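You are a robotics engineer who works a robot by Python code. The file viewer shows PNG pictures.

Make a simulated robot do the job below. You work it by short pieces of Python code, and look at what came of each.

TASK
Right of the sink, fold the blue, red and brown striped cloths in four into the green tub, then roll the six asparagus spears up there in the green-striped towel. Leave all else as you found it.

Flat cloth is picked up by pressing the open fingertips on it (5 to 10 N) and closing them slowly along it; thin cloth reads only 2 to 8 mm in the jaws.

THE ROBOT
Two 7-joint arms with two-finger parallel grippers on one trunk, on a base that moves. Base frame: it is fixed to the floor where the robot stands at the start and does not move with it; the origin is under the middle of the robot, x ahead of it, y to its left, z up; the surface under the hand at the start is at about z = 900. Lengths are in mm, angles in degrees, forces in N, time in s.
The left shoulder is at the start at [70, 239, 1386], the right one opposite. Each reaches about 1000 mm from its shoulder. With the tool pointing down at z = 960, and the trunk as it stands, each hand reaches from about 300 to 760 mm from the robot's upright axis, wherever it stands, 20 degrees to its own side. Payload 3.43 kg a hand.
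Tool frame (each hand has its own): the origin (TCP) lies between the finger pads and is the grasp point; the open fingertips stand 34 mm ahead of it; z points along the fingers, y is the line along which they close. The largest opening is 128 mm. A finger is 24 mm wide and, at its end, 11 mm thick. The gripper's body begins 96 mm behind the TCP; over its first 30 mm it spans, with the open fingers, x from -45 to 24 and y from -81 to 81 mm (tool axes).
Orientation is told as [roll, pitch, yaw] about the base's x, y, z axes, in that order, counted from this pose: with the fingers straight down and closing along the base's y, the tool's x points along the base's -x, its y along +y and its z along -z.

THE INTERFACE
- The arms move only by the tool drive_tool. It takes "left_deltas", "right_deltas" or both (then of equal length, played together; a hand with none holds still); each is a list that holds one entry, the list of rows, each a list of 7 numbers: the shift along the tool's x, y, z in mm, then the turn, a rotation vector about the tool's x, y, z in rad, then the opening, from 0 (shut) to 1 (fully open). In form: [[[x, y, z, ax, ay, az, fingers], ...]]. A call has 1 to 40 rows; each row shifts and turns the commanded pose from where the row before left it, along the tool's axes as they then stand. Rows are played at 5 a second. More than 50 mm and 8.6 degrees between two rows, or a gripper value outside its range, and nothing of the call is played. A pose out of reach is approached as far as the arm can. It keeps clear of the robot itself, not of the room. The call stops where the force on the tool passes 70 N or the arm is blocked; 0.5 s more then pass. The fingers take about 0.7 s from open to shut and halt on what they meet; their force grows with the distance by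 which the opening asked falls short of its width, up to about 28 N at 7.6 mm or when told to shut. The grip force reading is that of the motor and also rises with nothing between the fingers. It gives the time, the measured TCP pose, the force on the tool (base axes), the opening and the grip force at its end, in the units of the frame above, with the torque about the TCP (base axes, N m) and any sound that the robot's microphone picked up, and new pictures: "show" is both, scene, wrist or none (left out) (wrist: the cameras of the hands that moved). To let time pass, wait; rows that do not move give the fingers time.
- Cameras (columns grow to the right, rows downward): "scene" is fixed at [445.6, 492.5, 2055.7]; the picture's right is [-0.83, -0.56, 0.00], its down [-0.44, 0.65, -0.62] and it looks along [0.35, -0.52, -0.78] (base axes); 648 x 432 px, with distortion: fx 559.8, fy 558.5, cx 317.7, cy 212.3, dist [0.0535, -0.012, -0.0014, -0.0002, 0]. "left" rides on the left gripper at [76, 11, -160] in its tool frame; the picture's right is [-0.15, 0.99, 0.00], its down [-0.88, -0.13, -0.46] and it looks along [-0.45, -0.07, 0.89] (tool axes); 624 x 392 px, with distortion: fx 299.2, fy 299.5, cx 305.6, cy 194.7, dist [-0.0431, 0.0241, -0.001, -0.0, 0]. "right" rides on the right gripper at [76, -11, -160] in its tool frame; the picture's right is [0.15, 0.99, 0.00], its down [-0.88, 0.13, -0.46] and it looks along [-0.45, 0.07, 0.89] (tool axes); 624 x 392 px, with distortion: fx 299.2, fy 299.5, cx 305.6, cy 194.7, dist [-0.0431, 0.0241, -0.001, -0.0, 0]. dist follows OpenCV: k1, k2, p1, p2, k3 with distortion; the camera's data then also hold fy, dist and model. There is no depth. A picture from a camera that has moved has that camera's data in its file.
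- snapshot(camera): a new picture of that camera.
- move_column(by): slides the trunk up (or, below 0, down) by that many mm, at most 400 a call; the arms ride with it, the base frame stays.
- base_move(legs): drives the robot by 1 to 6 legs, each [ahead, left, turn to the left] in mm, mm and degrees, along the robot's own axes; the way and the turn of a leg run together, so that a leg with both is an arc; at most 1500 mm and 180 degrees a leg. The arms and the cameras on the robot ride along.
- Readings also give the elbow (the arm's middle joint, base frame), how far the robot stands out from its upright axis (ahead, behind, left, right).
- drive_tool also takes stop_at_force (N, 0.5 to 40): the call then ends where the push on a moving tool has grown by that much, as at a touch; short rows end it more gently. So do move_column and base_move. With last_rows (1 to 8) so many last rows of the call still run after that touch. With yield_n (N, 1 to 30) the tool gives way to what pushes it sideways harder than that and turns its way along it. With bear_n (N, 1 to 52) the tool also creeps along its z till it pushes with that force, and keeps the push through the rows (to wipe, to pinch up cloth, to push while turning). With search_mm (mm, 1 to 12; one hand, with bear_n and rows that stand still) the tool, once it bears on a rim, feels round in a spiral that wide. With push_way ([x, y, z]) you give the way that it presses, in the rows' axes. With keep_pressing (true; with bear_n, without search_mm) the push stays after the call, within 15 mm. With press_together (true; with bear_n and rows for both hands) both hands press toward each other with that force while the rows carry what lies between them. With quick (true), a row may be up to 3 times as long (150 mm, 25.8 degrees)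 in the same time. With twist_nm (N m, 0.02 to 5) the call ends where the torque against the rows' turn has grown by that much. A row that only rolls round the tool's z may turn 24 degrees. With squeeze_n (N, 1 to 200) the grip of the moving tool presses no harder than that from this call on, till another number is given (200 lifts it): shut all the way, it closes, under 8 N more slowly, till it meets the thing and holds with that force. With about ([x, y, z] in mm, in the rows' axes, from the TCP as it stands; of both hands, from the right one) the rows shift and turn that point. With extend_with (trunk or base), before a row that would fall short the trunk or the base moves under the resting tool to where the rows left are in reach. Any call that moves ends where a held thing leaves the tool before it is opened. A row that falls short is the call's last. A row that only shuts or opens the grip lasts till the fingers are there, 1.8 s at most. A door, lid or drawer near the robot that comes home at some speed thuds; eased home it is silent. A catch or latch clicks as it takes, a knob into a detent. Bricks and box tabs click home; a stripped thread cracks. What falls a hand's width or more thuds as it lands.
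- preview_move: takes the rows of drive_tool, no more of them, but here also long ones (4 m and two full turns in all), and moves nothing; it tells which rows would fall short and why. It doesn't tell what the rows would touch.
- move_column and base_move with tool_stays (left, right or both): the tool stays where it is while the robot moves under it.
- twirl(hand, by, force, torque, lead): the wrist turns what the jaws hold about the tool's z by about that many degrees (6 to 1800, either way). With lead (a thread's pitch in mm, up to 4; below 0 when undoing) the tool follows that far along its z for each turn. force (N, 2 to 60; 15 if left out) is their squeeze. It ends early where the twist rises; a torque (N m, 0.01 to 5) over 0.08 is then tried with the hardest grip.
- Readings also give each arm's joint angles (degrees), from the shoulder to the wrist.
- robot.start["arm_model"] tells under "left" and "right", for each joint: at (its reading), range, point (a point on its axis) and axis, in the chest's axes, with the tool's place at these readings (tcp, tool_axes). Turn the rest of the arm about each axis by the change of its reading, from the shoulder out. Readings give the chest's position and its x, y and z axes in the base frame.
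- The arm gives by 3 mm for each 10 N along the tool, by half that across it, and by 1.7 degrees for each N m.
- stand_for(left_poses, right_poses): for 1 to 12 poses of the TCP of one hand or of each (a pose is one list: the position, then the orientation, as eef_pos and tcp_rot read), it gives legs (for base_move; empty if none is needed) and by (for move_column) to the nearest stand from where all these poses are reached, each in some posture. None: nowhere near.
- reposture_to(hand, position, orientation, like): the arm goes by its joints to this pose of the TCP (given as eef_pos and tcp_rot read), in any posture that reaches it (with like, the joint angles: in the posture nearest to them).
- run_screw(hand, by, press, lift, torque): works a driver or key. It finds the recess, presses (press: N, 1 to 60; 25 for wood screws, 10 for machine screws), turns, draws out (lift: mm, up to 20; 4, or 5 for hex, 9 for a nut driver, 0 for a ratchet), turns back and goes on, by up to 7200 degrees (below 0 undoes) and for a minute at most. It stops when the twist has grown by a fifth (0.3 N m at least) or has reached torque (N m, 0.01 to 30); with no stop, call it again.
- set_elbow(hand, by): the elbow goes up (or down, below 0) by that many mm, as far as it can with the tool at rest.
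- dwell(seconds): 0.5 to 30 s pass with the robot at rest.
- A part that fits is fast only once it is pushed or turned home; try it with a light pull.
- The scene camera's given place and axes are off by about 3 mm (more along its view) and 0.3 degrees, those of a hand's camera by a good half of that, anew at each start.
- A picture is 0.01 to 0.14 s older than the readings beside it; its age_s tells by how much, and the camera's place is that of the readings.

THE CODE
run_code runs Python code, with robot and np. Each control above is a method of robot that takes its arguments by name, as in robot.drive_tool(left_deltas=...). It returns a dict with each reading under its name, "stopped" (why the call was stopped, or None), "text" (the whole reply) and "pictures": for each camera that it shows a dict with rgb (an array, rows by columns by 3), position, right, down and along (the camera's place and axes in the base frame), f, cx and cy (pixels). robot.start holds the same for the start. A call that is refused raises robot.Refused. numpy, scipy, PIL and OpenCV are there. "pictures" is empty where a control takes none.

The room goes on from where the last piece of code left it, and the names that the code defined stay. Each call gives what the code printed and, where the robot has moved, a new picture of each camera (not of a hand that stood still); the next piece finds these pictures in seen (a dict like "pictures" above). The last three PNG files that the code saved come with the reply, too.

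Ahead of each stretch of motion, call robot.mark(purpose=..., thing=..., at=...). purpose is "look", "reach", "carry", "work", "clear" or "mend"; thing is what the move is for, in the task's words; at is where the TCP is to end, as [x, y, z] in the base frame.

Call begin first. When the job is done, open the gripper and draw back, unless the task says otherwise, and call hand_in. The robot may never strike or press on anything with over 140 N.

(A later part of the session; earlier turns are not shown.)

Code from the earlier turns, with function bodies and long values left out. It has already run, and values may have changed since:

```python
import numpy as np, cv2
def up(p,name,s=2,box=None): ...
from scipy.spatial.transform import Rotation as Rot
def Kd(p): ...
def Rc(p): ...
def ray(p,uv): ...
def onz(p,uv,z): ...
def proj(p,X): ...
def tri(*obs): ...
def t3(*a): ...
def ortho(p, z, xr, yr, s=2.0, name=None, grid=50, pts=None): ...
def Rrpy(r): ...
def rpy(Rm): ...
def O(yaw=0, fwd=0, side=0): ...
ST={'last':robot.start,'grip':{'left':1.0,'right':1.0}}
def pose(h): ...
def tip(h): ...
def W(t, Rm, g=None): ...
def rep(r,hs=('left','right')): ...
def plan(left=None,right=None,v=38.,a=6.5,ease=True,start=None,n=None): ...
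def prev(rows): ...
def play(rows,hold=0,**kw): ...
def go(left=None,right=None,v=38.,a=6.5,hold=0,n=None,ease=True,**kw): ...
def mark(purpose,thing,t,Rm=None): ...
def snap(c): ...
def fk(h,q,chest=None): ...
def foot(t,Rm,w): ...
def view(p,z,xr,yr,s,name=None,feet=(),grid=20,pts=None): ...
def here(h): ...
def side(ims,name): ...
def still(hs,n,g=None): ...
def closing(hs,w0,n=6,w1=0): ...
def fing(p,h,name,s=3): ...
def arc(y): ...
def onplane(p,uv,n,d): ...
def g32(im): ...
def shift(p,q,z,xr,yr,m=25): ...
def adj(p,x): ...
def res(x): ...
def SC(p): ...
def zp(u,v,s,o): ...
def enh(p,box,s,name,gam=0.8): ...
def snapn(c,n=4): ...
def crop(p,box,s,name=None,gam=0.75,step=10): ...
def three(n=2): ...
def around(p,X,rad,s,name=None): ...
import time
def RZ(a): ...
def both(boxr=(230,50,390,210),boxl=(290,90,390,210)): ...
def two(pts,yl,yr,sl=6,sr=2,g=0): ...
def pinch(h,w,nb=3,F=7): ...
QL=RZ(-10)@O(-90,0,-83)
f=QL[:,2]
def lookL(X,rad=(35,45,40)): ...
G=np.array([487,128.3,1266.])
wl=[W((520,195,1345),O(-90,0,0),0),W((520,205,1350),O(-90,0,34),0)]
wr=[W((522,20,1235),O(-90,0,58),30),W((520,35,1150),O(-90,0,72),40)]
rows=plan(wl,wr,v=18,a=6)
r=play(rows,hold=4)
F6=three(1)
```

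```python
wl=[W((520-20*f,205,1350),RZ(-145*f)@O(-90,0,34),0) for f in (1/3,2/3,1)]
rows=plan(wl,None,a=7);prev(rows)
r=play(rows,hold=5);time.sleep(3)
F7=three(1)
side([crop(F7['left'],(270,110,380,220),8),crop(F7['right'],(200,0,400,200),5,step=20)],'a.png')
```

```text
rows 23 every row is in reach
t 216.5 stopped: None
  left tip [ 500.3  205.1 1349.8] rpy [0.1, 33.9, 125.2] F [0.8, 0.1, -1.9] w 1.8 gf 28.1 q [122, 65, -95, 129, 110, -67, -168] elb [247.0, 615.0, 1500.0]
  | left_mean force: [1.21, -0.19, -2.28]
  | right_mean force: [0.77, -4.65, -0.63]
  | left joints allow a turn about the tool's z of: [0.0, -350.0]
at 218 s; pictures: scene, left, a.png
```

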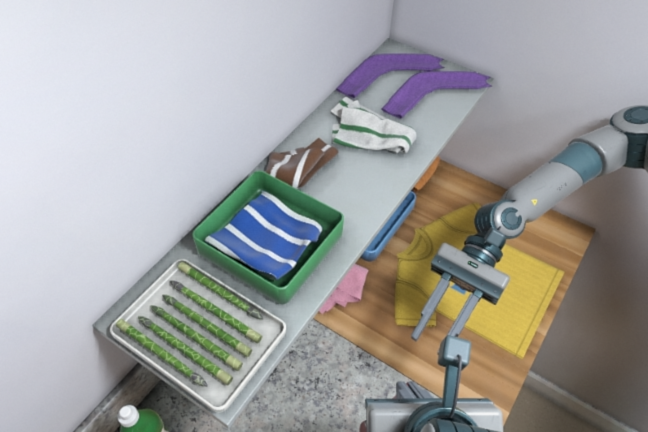

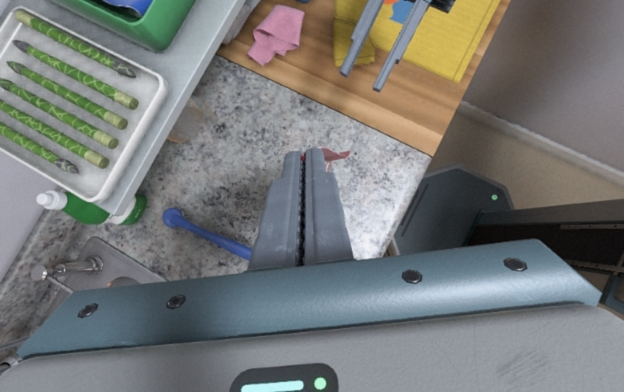

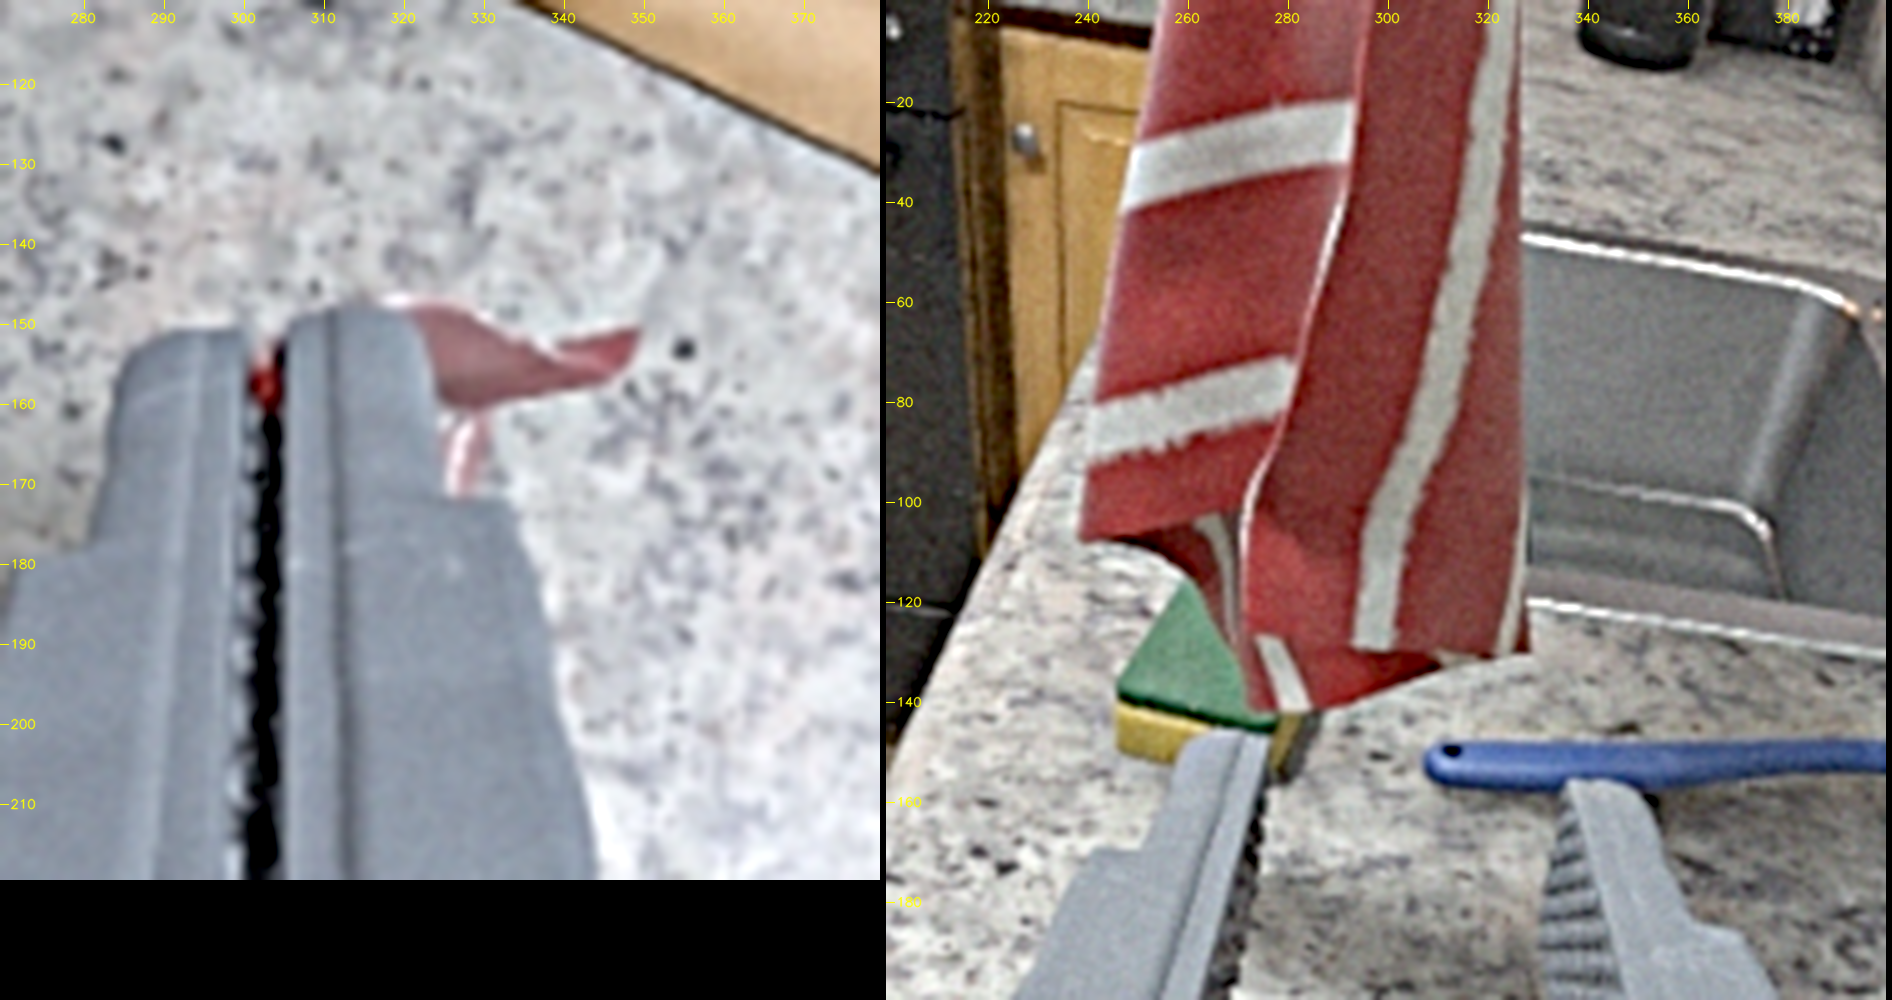

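```python
l,rr=F7['left'],F7['right']
print('N2',tri((l,(349.5,151)),(rr,(271,126))))
print('N2 edge',tri((l,(347,157)),(rr,(271.5,100))))
for z in (1120,1135,1150,1165):
    print(z,'K4 flap from above',[onz(l,uv,z).round() for uv in [(329,161),(327.5,171)]],' bottom edge',[onz(rr,uv,z).round() for uv in [(238,108),(255,105),(271,101)]])
print(tip('left'))
side([crop(F6['scene'],(340,370,420,432),10),crop(F6['left'],(310,135,370,195),12)],'a.png')
```

```text
N2 (array([ 489.8,  121.7, 1122.1]), [1.9, 1.9])
N2 edge (array([ 487.5,  136. , 1141.4]), [2.2, 2.2])
1120 K4 flap from above [array([ 512.,  148., 1120.]), array([ 507.,  163., 1120.])]  bottom edge [array([ 451.,  149., 1120.]), array([ 466.,  160., 1120.]), array([ 482.,  173., 1120.])]
1135 K4 flap from above [array([ 510.,  151., 1135.]), array([ 505.,  165., 1135.])]  bottom edge [array([ 456.,  123., 1135.]), array([ 470.,  133., 1135.]), array([ 484.,  145., 1135.])]
1150 K4 flap from above [array([ 508.,  154., 1150.]), array([ 504.,  168., 1150.])]  bottom edge [array([ 462.,   98., 1150.]), array([ 474.,  107., 1150.]), array([ 487.,  118., 1150.])]
1165 K4 flap from above [array([ 507.,  157., 1165.]), array([ 502.,  170., 1165.])]  bottom edge [array([ 467.,   72., 1165.]), array([ 478.,   80., 1165.]), array([ 489.,   90., 1165.])]
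[ 500.28257139  205.07002604 1349.77962529]
at 218 s; pictures: a.png
```

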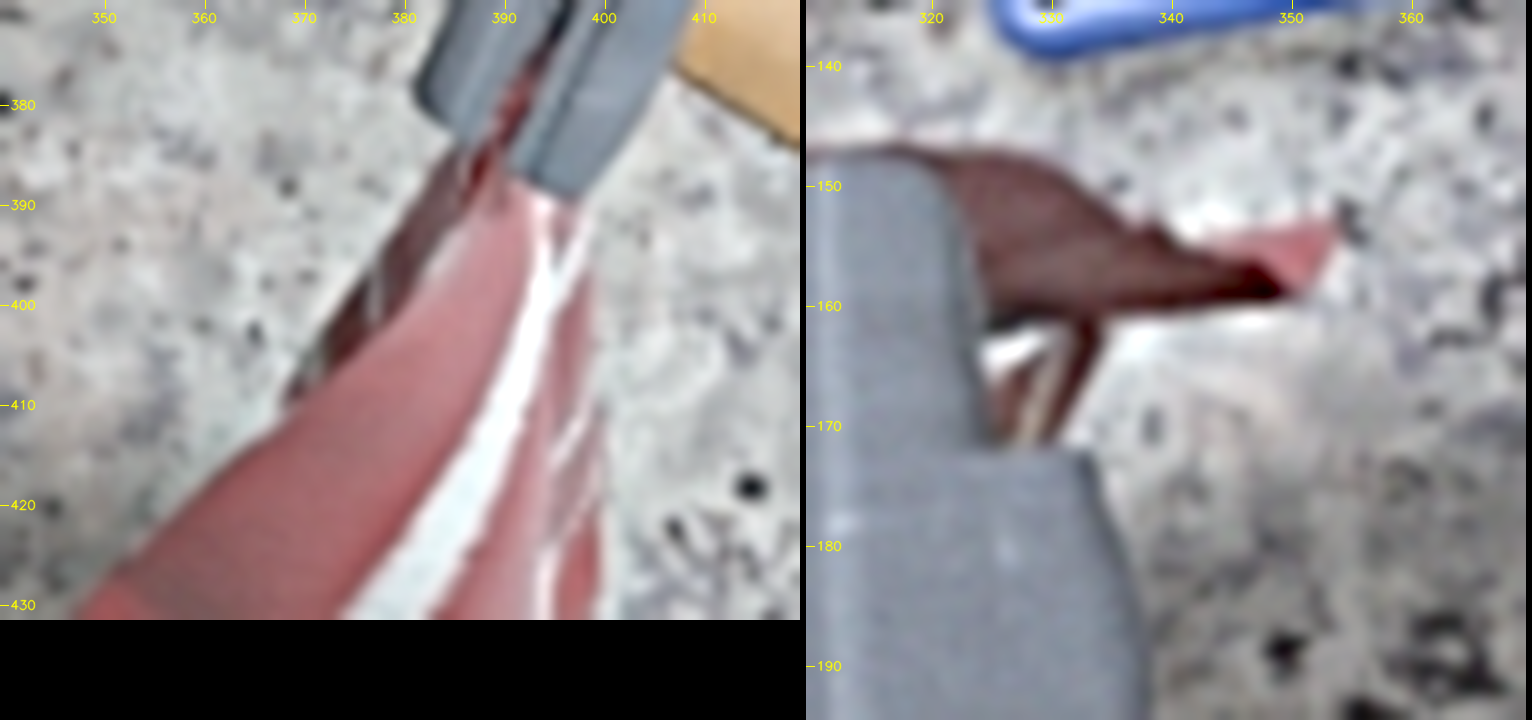

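```python
QR=RZ(10)@O(-90,0,76)
mark('mend','red striped cloth',(505,165,1136),QR)
r=go(None,[W((462,85,1150),QR,24),W((455,141,1138),QR,24),W((507,142,1138),QR,24)],v=[20,14,8],hold=3)
time.sleep(2)
F8=both((220,60,400,240),(290,100,400,210))
```

```text
t 222.2 stopped: None
  right tip [ 506.7  140.4 1138. ] rpy [-1.3, 76.2, -81.0] F [0.4, -4.5, -1.3] w 22.9 gf 0.0 q [65, 31, -84, 104, -48, 30, -69] elb [420.1, -430.0, 1228.0]
  | left_mean force: [1.09, -0.24, -2.12]
  | right_mean force: [0.44, -4.7, -1.36]
  | right joints allow a turn about the tool's z of: [330.0, -120.0]
at 223 s; pictures: scene, right, a.png
```

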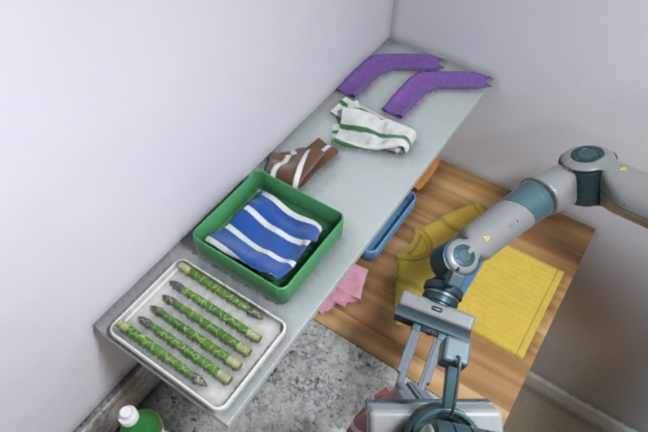

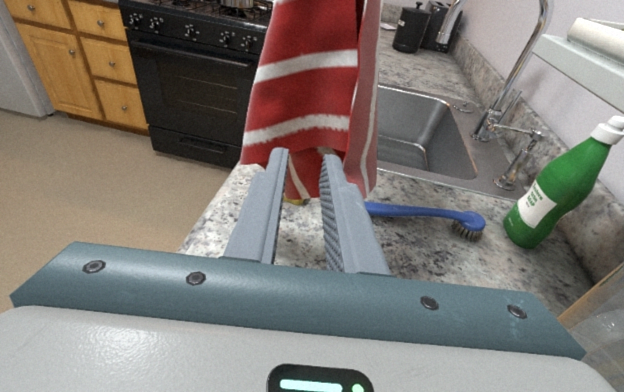

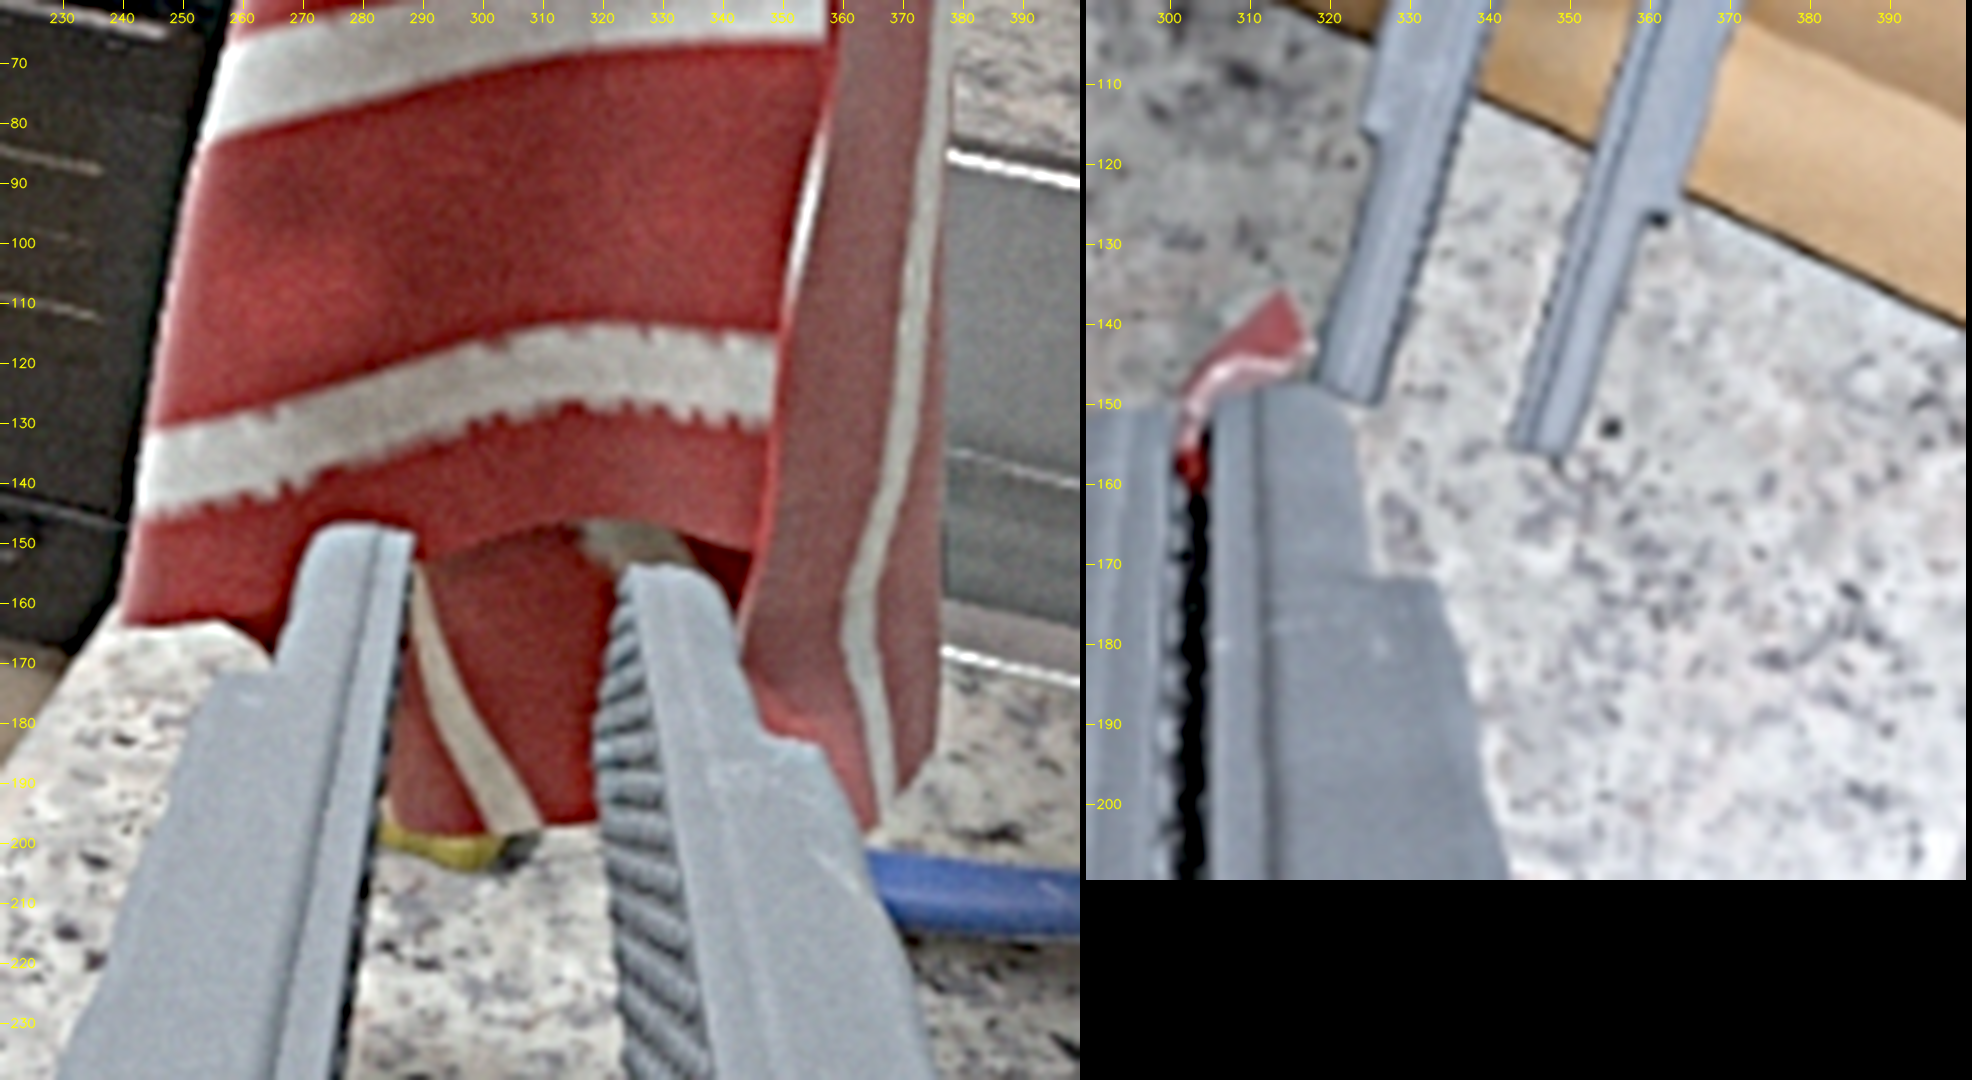

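```python
QR=RZ(-18)@O(-90,0,80)
wl=[W((500,205,1350),RZ(-135)@O(-90,0,34),0),W((500,205,1350),RZ(-115)@O(-90,0,34),0)]
wr=[W((495,100,1143),RZ(0)@O(-90,0,78),26),W((515,78,1143),QR,26)]
rows=plan(wl,wr,v=12,a=4);prev(rows)
r=play(rows,hold=4);time.sleep(3)
F9=three(1);X=(533,128,1122)
side([around(F9['scene'],X,40,8),around(F9['left'],X,50,6),around(F9['right'],X,70,5)],'a.png')
```

```text
rows 11 every row is in reach
t 226.7 stopped: None
  left tip [ 499.9  204.4 1350.2] rpy [0.0, 34.0, 154.7] F [1.4, -0.3, -1.6] w 1.8 gf 28.4 q [130, 59, -99, 138, 95, -72, -123] elb [262.0, 591.0, 1545.0]
  right tip [ 514.3   78.5 1142.6] rpy [0.2, 79.9, -107.9] F [-0.2, -3.6, -1.4] w 26.0 gf 0.1 q [80, 40, -114, 126, -47, -22, -63] elb [412.0, -489.0, 1315.0]
  | left_mean force: [1.67, -0.3, -1.9]
  | right_mean force: [-0.21, -3.1, -0.98]
  | left joints allow a turn about the tool's z of: [40.0, -290.0]
  | right joints allow a turn about the tool's z of: [360.0, -140.0]
at 227 s; pictures: scene, right, left, a.png
```

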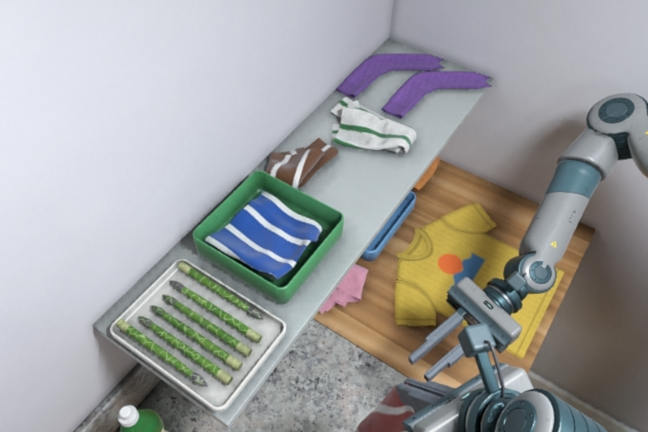

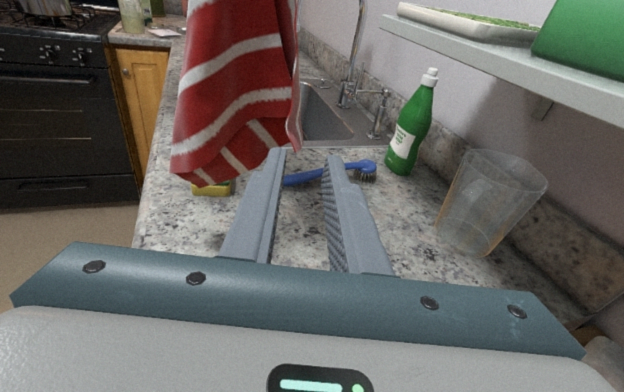

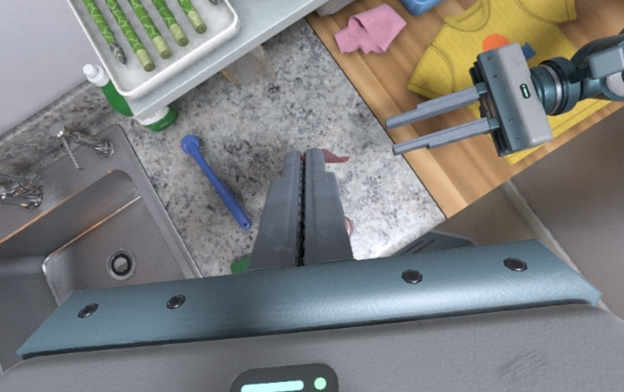

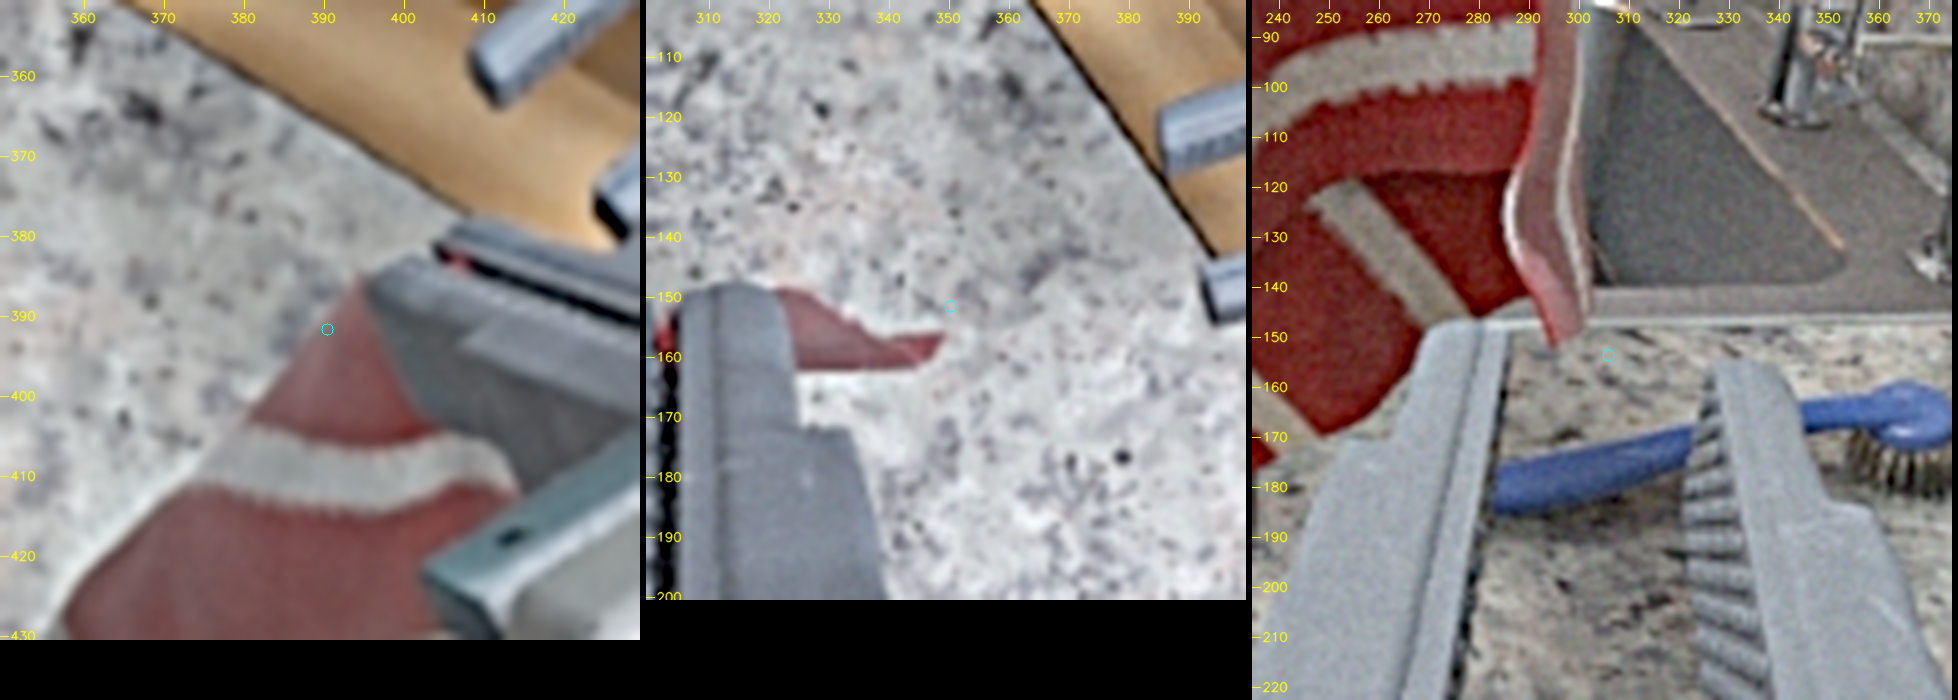

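```python
l,rr=F9['left'],F9['right']
N2=tri((l,(349.5,156)),(rr,(295.5,152)));print(N2)
print(tri((l,(345,162)),(rr,(285.5,125))),tri((l,(337,157)),(rr,(302,143))))
f=QR[:,2];G=N2[0]+f*22+np.array([-1,0,14]);print(G)
r=go(None,[W(G-f*30,QR,26),W(G,QR,26)],v=[12,9],hold=1)
F10=both((230,70,390,230),(290,110,400,200))
```

```text
(array([ 526.7,  132.7, 1121.1]), [1.7, 1.7])
(array([ 519.2,  146.3, 1140.4]), [2.1, 2.1]) (array([ 536.3,  148.6, 1121.2]), [0.8, 0.8])
[ 532.3950913   153.30537228 1131.27974009]
t 230.1 stopped: None
  right tip [ 533.2  153.1 1132.2] rpy [1.6, 80.3, -106.4] F [-0.4, -4.0, -0.9] w 26.0 gf 0.2 q [80, 28, -114, 119, -43, -26, -64] elb [454.0, -414.0, 1308.0]
  | right joints allow a turn about the tool's z of: [360.0, -140.0]
at 230 s; pictures: scene, right, a.png
```

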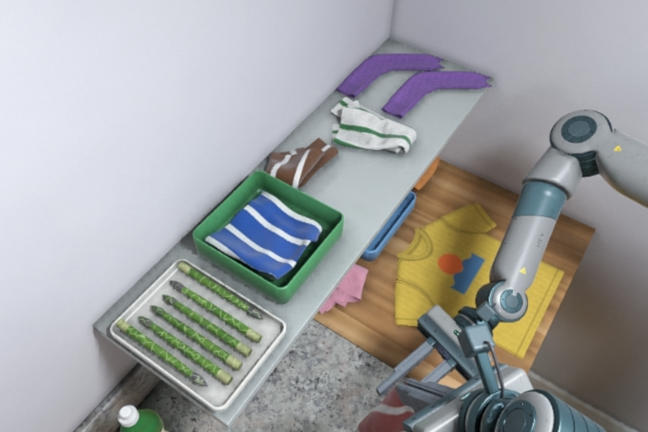

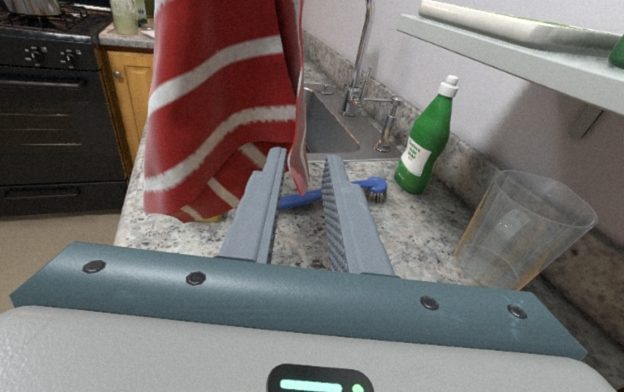

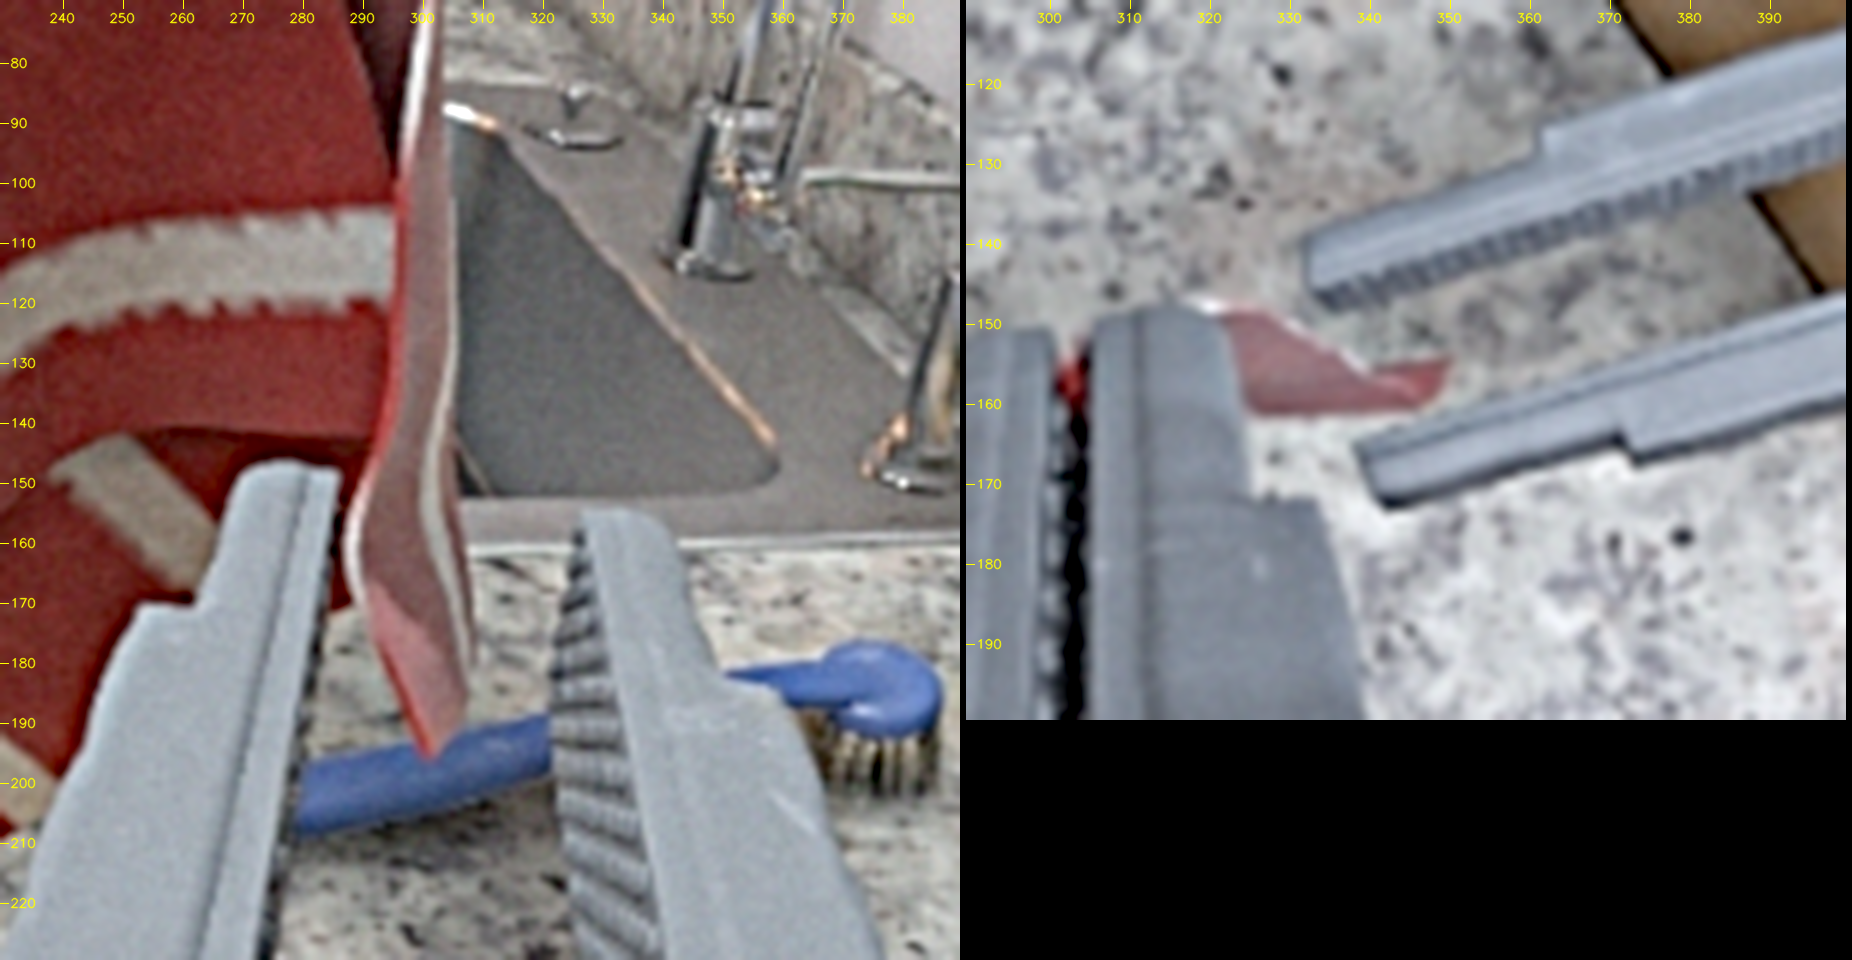

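```python
r=go(None,[W(tip('right')+f*3,QR,0)],n=3,hold=2)
assert 1.0<r['right_grip_width']<2.6 and r['right_grasp_force']>20
def spread(az,tl,pl1,azp,d1=224,fr=0):
    pl0=tip('left');pr0=tip('right');v0=pr0-pl0;d0=np.linalg.norm(v0)
    u1=np.array([np.cos(np.radians(azp)),np.sin(np.radians(azp)),0])
    wl=[];wr=[]
    for g in (0.25,0.5,0.75,1):
        u=(1-g)*v0/d0+g*u1;u/=np.linalg.norm(u);pl=pl0+(pl1-pl0)*g
        wl.append(W(pl,RZ(-115+(az+115)*g)@O(-90,0,34+(tl-34)*g),0))
        wr.append(W(pl+u*(d0+(d1-d0)*g-4*np.sin(np.pi*g)),RZ(-18+(azp+90+18)*g)@O(-90,fr*g,80-75*g),0))
    return wl,wr
for az in (-150,-140,-130):
    rows=plan(*spread(az,52,np.array([500,262,1190.]),-80,fr=10),v=22,a=6);prev(rows)
```

```text
t 231.2 stopped: None
  right tip [ 534.1  155.2 1131.9] rpy [-0.8, 79.8, -108.7] F [-0.4, -3.9, -0.5] w 2.1 gf 16.3 q [81, 28, -115, 118, -42, -26, -63] elb [456.0, -411.0, 1312.0]
  | left_mean force: [1.59, -0.32, -1.92]
  | right_mean force: [-0.24, -3.73, -0.91]
  | right joints allow a turn about the tool's z of: [360.0, -140.0]
Traceback (most recent call last):
  File "code88", line 3, in <module>
    assert 1.0<r['right_grip_width']<2.6 and r['right_grasp_force']>20
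           ^^^^^^^^^^^^^^^^^^^^^^^^^^^^^^^^^^^^^^^^^^^^^^^^^^^^^^^^^^^
AssertionError
at 231 s; pictures: scene, right
```

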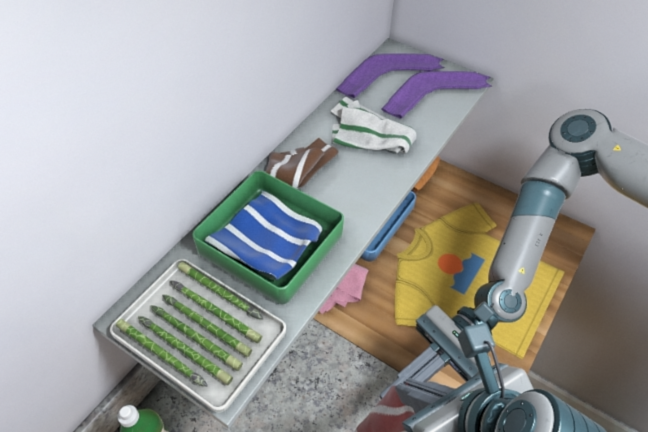

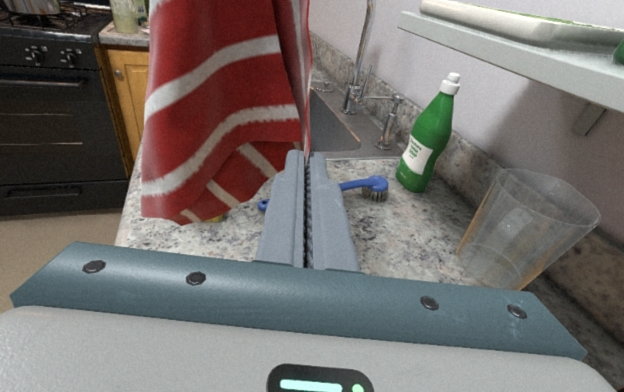

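```python
print(ST['last']['text'])
D=three(2)
side([enh(D['scene'],(100,100,500,400),2.5)],'a.png')
side([enh(D['left'],(0,0,624,392),1.6),enh(D['right'],(0,0,624,392),1.6)],'b.png')
print(tip('left'),tip('right'),np.linalg.norm(tip('left')-tip('right')))
```

```text
time: 231.2
left_eef_pos: [482.7, 212.9, 1378.4]
left_tcp_rot: [0.0, 34.0, 154.7]
left_contact_force: [1.7, -0.2, -1.9]
left_mean force: [1.59, -0.32, -1.92]
left_torque: [-0.02, 0.11, -0.11]
left_grip_width: 1.8
left_grasp_force: 28.1
left_joint angles: [130.4, 59.2, -99.2, 138.3, 94.6, -72.1, -123.3]
left_elbow: [262.0, 591.0, 1546.0]
right_eef_pos: [523.8, 123.4, 1137.9]
right_tcp_rot: [-0.8, 79.8, -108.7]
right_contact_force: [-0.4, -3.9, -0.5]
right_mean force: [-0.24, -3.73, -0.91]
right_torque: [0.15, -0.08, 0.16]
right_grip_width: 2.1
right_grasp_force: 16.3
right_joint angles: [80.6, 27.5, -114.6, 118.5, -42.3, -26.2, -63.4]
right_elbow: [456.0, -411.0, 1312.0]
right joints allow a turn about the tool's z of: [360.0, -140.0]
trunk travel left (down, up): [-869.0, 71.0]
robot x, y, heading: [-3.5, -0.6, -0.1]
stands out: [560.0, 300.0, 660.0, 490.0]
chest position: [5.0, 1.2, 1389.5]
chest axes: [[1.0, 0.0, -0.0036], [0.0, 1.0, -0.0009], [0.0036, 0.0009, 1.0]]
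Traceback (most recent call last):
  File "code90", line 3, in <module>
    side([enh(D['scene'],(100,100,500,400),2.5)],'a.png')
          ~~~^^^^^^^^^^^^^^^^^^^^^^^^^^^^^^^^^^
TypeError: enh() missing 1 required positional argument: 'name'
at 232 s; pictures: none, as the robot has not moved
```

```python
side([crop(D['scene'],(100,60,500,400),2.5,step=50)],'a.png')
side([crop(D['left'],(0,0,624,392),1.4,step=50),crop(D['right'],(0,0,624,392),1.4,step=50)],'b.png')
print(tip('left'),tip('right'),np.linalg.norm(tip('left')-tip('right')))
```

```text
[ 499.88892256  204.77483353 1350.21272253] [ 534.07786062  155.24527654 1131.87970572] 226.47597385146267
at 232 s; pictures: a.png, b.png
```

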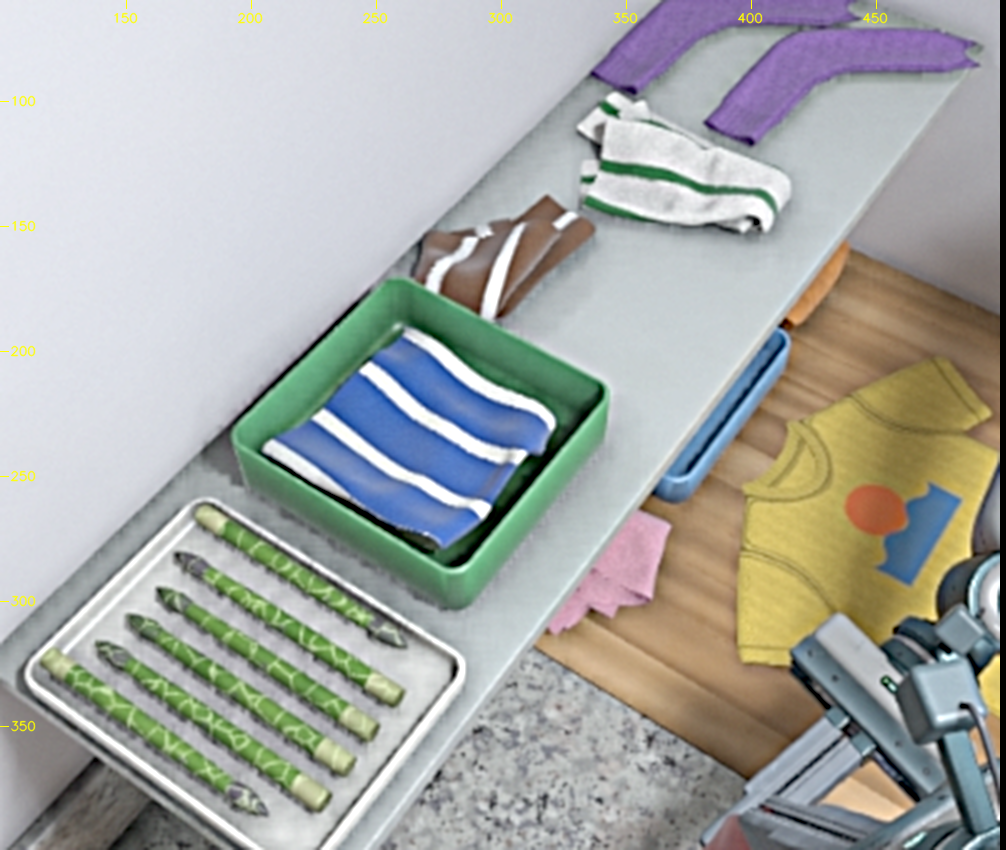

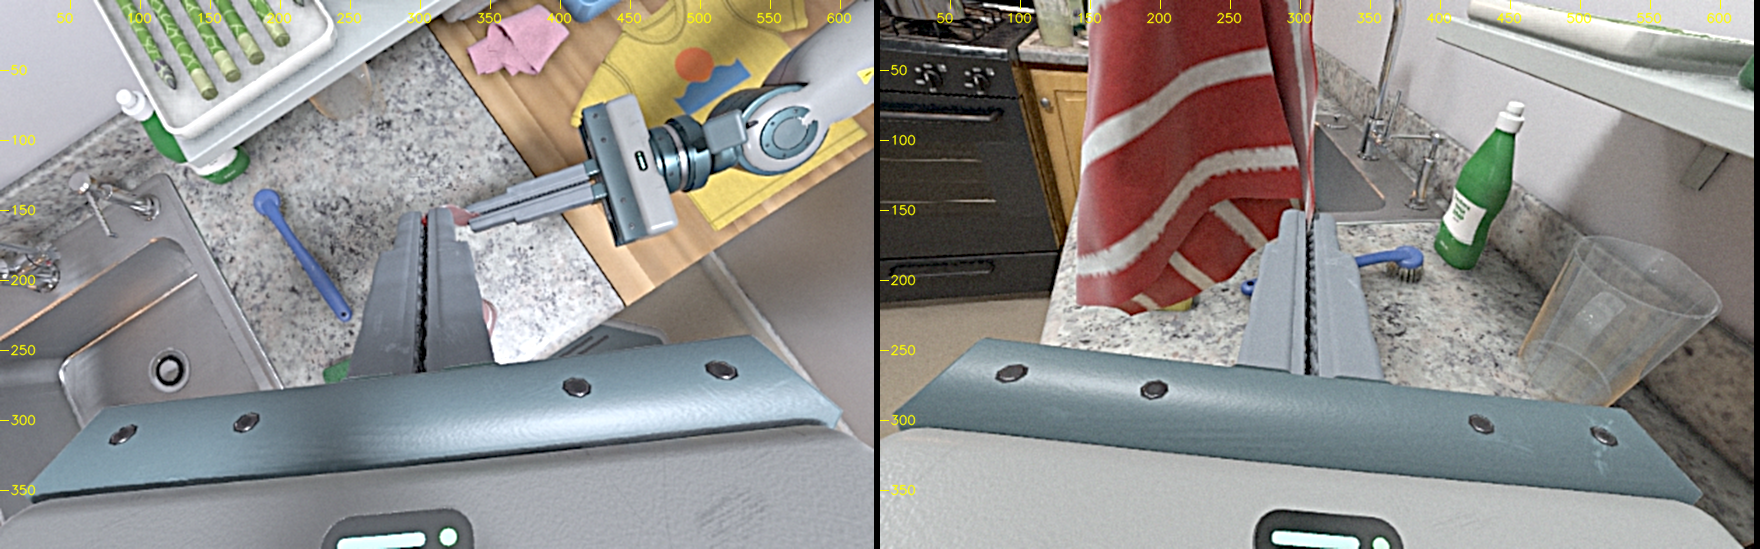

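```python
from scipy.spatial.transform import Slerp
def slerpR(A,B,t): return Slerp([0,1],Rot.from_matrix([A,B]))(t).as_matrix()
def spread(tl,RL,azim,RR,d=223.,k=6):
    a0=tip('left');b0=tip('right');RL0=pose('left')[1];RR0=pose('right')[1]
    u0=(b0-a0);d0=np.linalg.norm(u0);u0/=d0
    u1=np.array([np.cos(np.radians(azim)),np.sin(np.radians(azim)),0])
    om=np.arccos(u0@u1);Lw=[];Rw=[]
    for t in np.linspace(0,1,k+1)[1:]:
        u=(np.sin((1-t)*om)*u0+np.sin(t*om)*u1)/np.sin(om)
        a=a0+(np.array(tl)-a0)*t
        dd=d0+(d-d0)*min(1,t*3)
        Lw.append(W(a,slerpR(RL0,RL,t),0));Rw.append(W(a+u*dd,slerpR(RR0,RR,t),0))
    return Lw,Rw
for az in(-135,-145,-155,-165):
  for tl_ in (52,62):
    Lw,Rw=spread((500,262,1190),RZ(az)@O(-90,0,tl_),-80,RZ(10)@O(-90,10,5))
    print(az,tl_);prev(plan(Lw,Rw))
```

```text
-135 52
rows 14 left hand would fall short: row 7, 9 (row 7: joint 4 at its end (1 is at the shoulder); short by 15.0 mm and 2.0 degrees; another posture of the arm reaches the last pose; with extend_with the robot looks for a place from which the rows are in reach)
right hand would fall short: row 9, 11, 12, 13, 14 (row 9: joint 3 at its end (1 is at the shoulder); short by 4.0 mm and 2.0 degrees; another posture of the arm reaches the last pose; with extend_with the robot looks for a place from which the rows are in reach)
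-135 62
rows 14 left hand would fall short: row 5, 6, 7, 8, 9, 10, 12 (row 5: joint 4 at its end (1 is at the shoulder); short by 14.0 mm and 3.0 degrees; another posture of the arm reaches the last pose; with extend_with the robot looks for a place from which the rows are in reach)
right hand would fall short: row 9, 11, 12, 13, 14 (row 9: joint 3 at its end (1 is at the shoulder); short by 4.0 mm and 2.0 degrees; another posture of the arm reaches the last pose; with extend_with the robot looks for a place from which the rows are in reach)
-145 52
rows 14 left hand would fall short: row 12, 13, 14 (row 12: joint 7 at its end (1 is at the shoulder); short by 13.0 mm and 3.0 degrees; another posture of the arm reaches the last pose; with extend_with the robot looks for a place from which the rows are in reach)
right hand would fall short: row 9, 11, 12, 13, 14 (row 9: joint 3 at its end (1 is at the shoulder); short by 4.0 mm and 2.0 degrees; another posture of the arm reaches the last pose; with extend_with the robot looks for a place from which the rows are in reach)
-145 62
rows 14 left hand would fall short: row 11, 12, 13, 14 (row 11: joint 7 at its end (1 is at the shoulder); short by 6.0 mm and 1.0 degrees; another posture of the arm reaches the last pose; with extend_with the robot looks for a place from which the rows are in reach)
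right hand would fall short: row 9, 11, 12, 13, 14 (row 9: joint 3 at its end (1 is at the shoulder); short by 4.0 mm and 2.0 degrees; another posture of the arm reaches the last pose; with extend_with the robot looks for a place from which the rows are in reach)
-155 52
rows 14 left hand would fall short: row 10, 11, 12, 13, 14 (row 10: joint 7 at its end (1 is at the shoulder); short by 14.0 mm and 3.0 degrees; another posture of the arm reaches the last pose; with extend_with the robot looks for a place from which the rows are in reach)
right hand would fall short: row 9, 11, 12, 13, 14 (row 9: joint 3 at its end (1 is at the shoulder); short by 4.0 mm and 2.0 degrees; another posture of the arm reaches the last pose; with extend_with the robot looks for a place from which the rows are in reach)
-155 62
rows 14 left hand would fall short: row 9, 10, 11, 12, 13, 14 (row 9: joint 7 at its end (1 is at the shoulder); short by 6.0 mm and 2.0 degrees; another posture of the arm reaches the last pose; with extend_with the robot looks for a place from which the rows are in reach)
right hand would fall short: row 9, 11, 12, 13, 14 (row 9: joint 3 at its end (1 is at the shoulder); short by 4.0 mm and 2.0 degrees; another posture of the arm reaches the last pose; with extend_with the robot looks for a place from which the rows are in reach)
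-165 52
rows 14 left hand would fall short: row 8, 9, 10, 11, 12, 13, 14 (row 8: joint 7 at its end (1 is at the shoulder); short by 6.0 mm and 2.0 degrees; another posture of the arm reaches the last pose; with extend_with the robot looks for a place from which the rows are in reach)
right hand would fall short: row 9, 11, 12, 13, 14 (row 9: joint 3 at its end (1 is at the shoulder); short by 4.0 mm and 2.0 degrees; another posture of the arm reaches the last pose; with extend_with the robot looks for a place from which the rows are in reach)
-165 62
rows 14 left hand would fall short: row 8, 9, 10, 11, 12, 13, 14 (row 8: joint 7 at its end (1 is at the shoulder); short by 11.0 mm and 3.0 degrees; another posture of the arm reaches the last pose; with extend_with the robot looks for a place from which the rows are in reach)
right hand would fall short: row 9, 11, 12, 13, 14 (row 9: joint 3 at its end (1 is at the shoulder); short by 4.0 mm and 2.0 degrees; another posture of the arm reaches the last pose; with extend_with the robot looks for a place from which the rows are in reach)
at 232 s; pictures: scene
```

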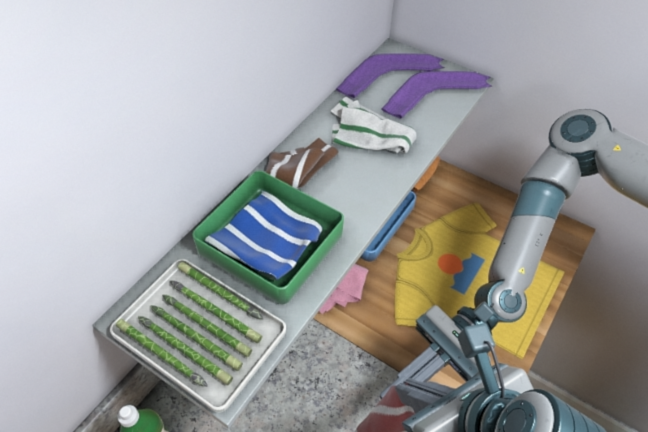

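```python
print([ (j['range']) for j in robot.start['arm_model']['left']['joints']] if 'joints' in robot.start['arm_model']['left'] else robot.start['arm_model']['left'].keys())
def pv(rows):
    r=robot.preview_move(**{h+'_deltas':[x[:40]] for h,x in rows.items()})
    t=r['text'].replace('(1 is at the shoulder)','').replace('; with extend_with the robot looks for a place from which the rows are in reach','').replace('; another posture of the arm reaches the last pose','').replace('\n',' | ')
    return 'n=%d '%len(next(iter(rows.values())))+t
for tl in((540,262,1185),(560,262,1185)):
  for az,tl_,azim,RR in((-135,52,-80,RZ(10)@O(-90,10,15)),(-138,52,-75,RZ(15)@O(-90,10,20)),(-138,52,-80,RZ(10)@O(-90,20,15)),(-138,58,-80,RZ(0)@O(-90,10,15))):
    Lw,Rw=spread(tl,RZ(az)@O(-90,0,tl_),azim,RR)
    print(tl,az,tl_,azim,pv(plan(Lw,Rw)))
```

```text
dict_keys(['at', 'range', 'point', 'axis', 'slides', 'tcp', 'tool_axes'])
(540, 262, 1185) -135 52 -80 n=12 every row is in reach
(540, 262, 1185) -138 52 -75 n=12 every row is in reach
(540, 262, 1185) -138 52 -80 n=12 right hand would fall short: row 11, 12 (row 11: joint 7 at its end ; short by 3.0 mm and 1.0 degrees)
(540, 262, 1185) -138 58 -80 n=12 right hand would fall short: row 9, 10, 11, 12 (row 9: joint 3 at its end ; short by 12.0 mm and 6.0 degrees)
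(560, 262, 1185) -135 52 -80 n=12 every row is in reach
(560, 262, 1185) -138 52 -75 n=12 every row is in reach
(560, 262, 1185) -138 52 -80 n=12 right hand would fall short: row 11, 12 (row 11: joint 7 at its end ; short by 11.0 mm and 5.0 degrees)
(560, 262, 1185) -138 58 -80 n=12 every row is in reach
at 232 s; pictures: scene
```

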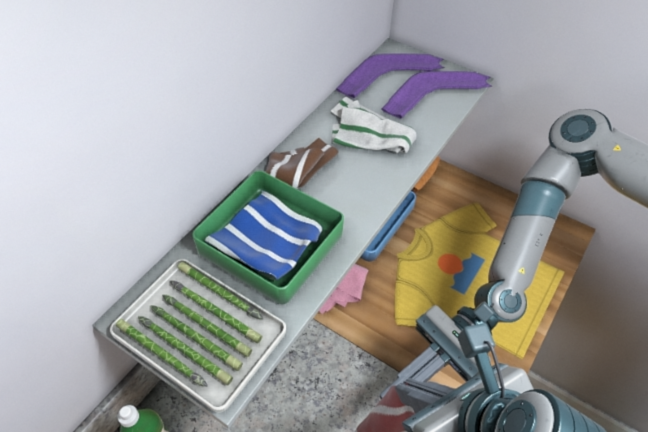

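```python
print(robot.start['arm_model']['left']['range'],robot.start['arm_model']['right']['range'])
def Rax(ax,deg): return Rot.from_rotvec(np.array(ax,float)/np.linalg.norm(ax)*np.radians(deg)).as_matrix()
def twophi(pts,c0,phi,d,azL,g=0):
    # pts: (s,z,fwdR,sideR,fwdL,tiltL)
    n=np.array([np.cos(np.radians(phi)),np.sin(np.radians(phi)),0]);e=np.array([-n[1],n[0],0])
    Lw=[];Rw=[]
    for s_,z_,fr,sr,fl,tl in pts:
        c=np.array([c0[0],c0[1],z_])+n*s_
        Lw.append(W(c+e*d/2,Rax(e,-fl)@RZ(azL)@O(-90,0,tl),g));Rw.append(W(c-e*d/2,RZ(phi)@O(-90,fr,sr),g))
    return Lw,Rw
for phi,azL in((15,-138),(25,-130),(30,-125)):
  c0=(500,140)
  P=[(30,1180,10,20,0,56),(0,1160,10,18,0,56),(30,1140,12,15,0,55),(90,1083,18,10,3,54),(150,1020,24,6,6,52),(110,1000,30,4,10,50),(55,955,40,2,15,48),(20,933,42,2,18,48)]
  Lw,Rw=twophi(P,c0,phi,223,azL)
  L0,R0_=spread(Lw[0][0],Lw[0][1],phi-90,Rw[0][1])
  print(phi,Lw[0][0].round(),Rw[0][0].round(),pv(plan(L0+Lw[1:],R0_+Rw[1:])))
```

```text
[[-66.0, 170.0], [-23.0, 147.0], [-147.0, 147.0], [2.0, 144.0], [-164.0, 164.0], [-115.0, 115.0], [-172.0, 172.0]] [[-66.0, 170.0], [-23.0, 147.0], [-147.0, 147.0], [2.0, 144.0], [-164.0, 164.0], [-115.0, 115.0], [-172.0, 172.0]]
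15 [ 500.  255. 1180.] [ 558.   40. 1180.] n=22 left hand would fall short: row 5, 6, 8, 12 (row 5: joint 4 at its end ; short by 17.0 mm and 3.0 degrees)
25 [ 480.  254. 1180.] [ 574.   52. 1180.] n=23 left hand would fall short: row 4, 5, 6, 7, 8, 9, 10, 11, 12, 13, 21, 22, 23 (row 4: joint 4 at its end ; short by 14.0 mm and 2.0 degrees)
30 [ 470.  252. 1180.] [ 582.   58. 1180.] n=23 left hand would fall short: row 4, 5, 6, 7, 8, 9, 10, 11, 12, 13, 21, 22, 23 (row 4: joint 4 at its end ; short by 18.0 mm and 2.0 degrees)
at 232 s; pictures: scene
```

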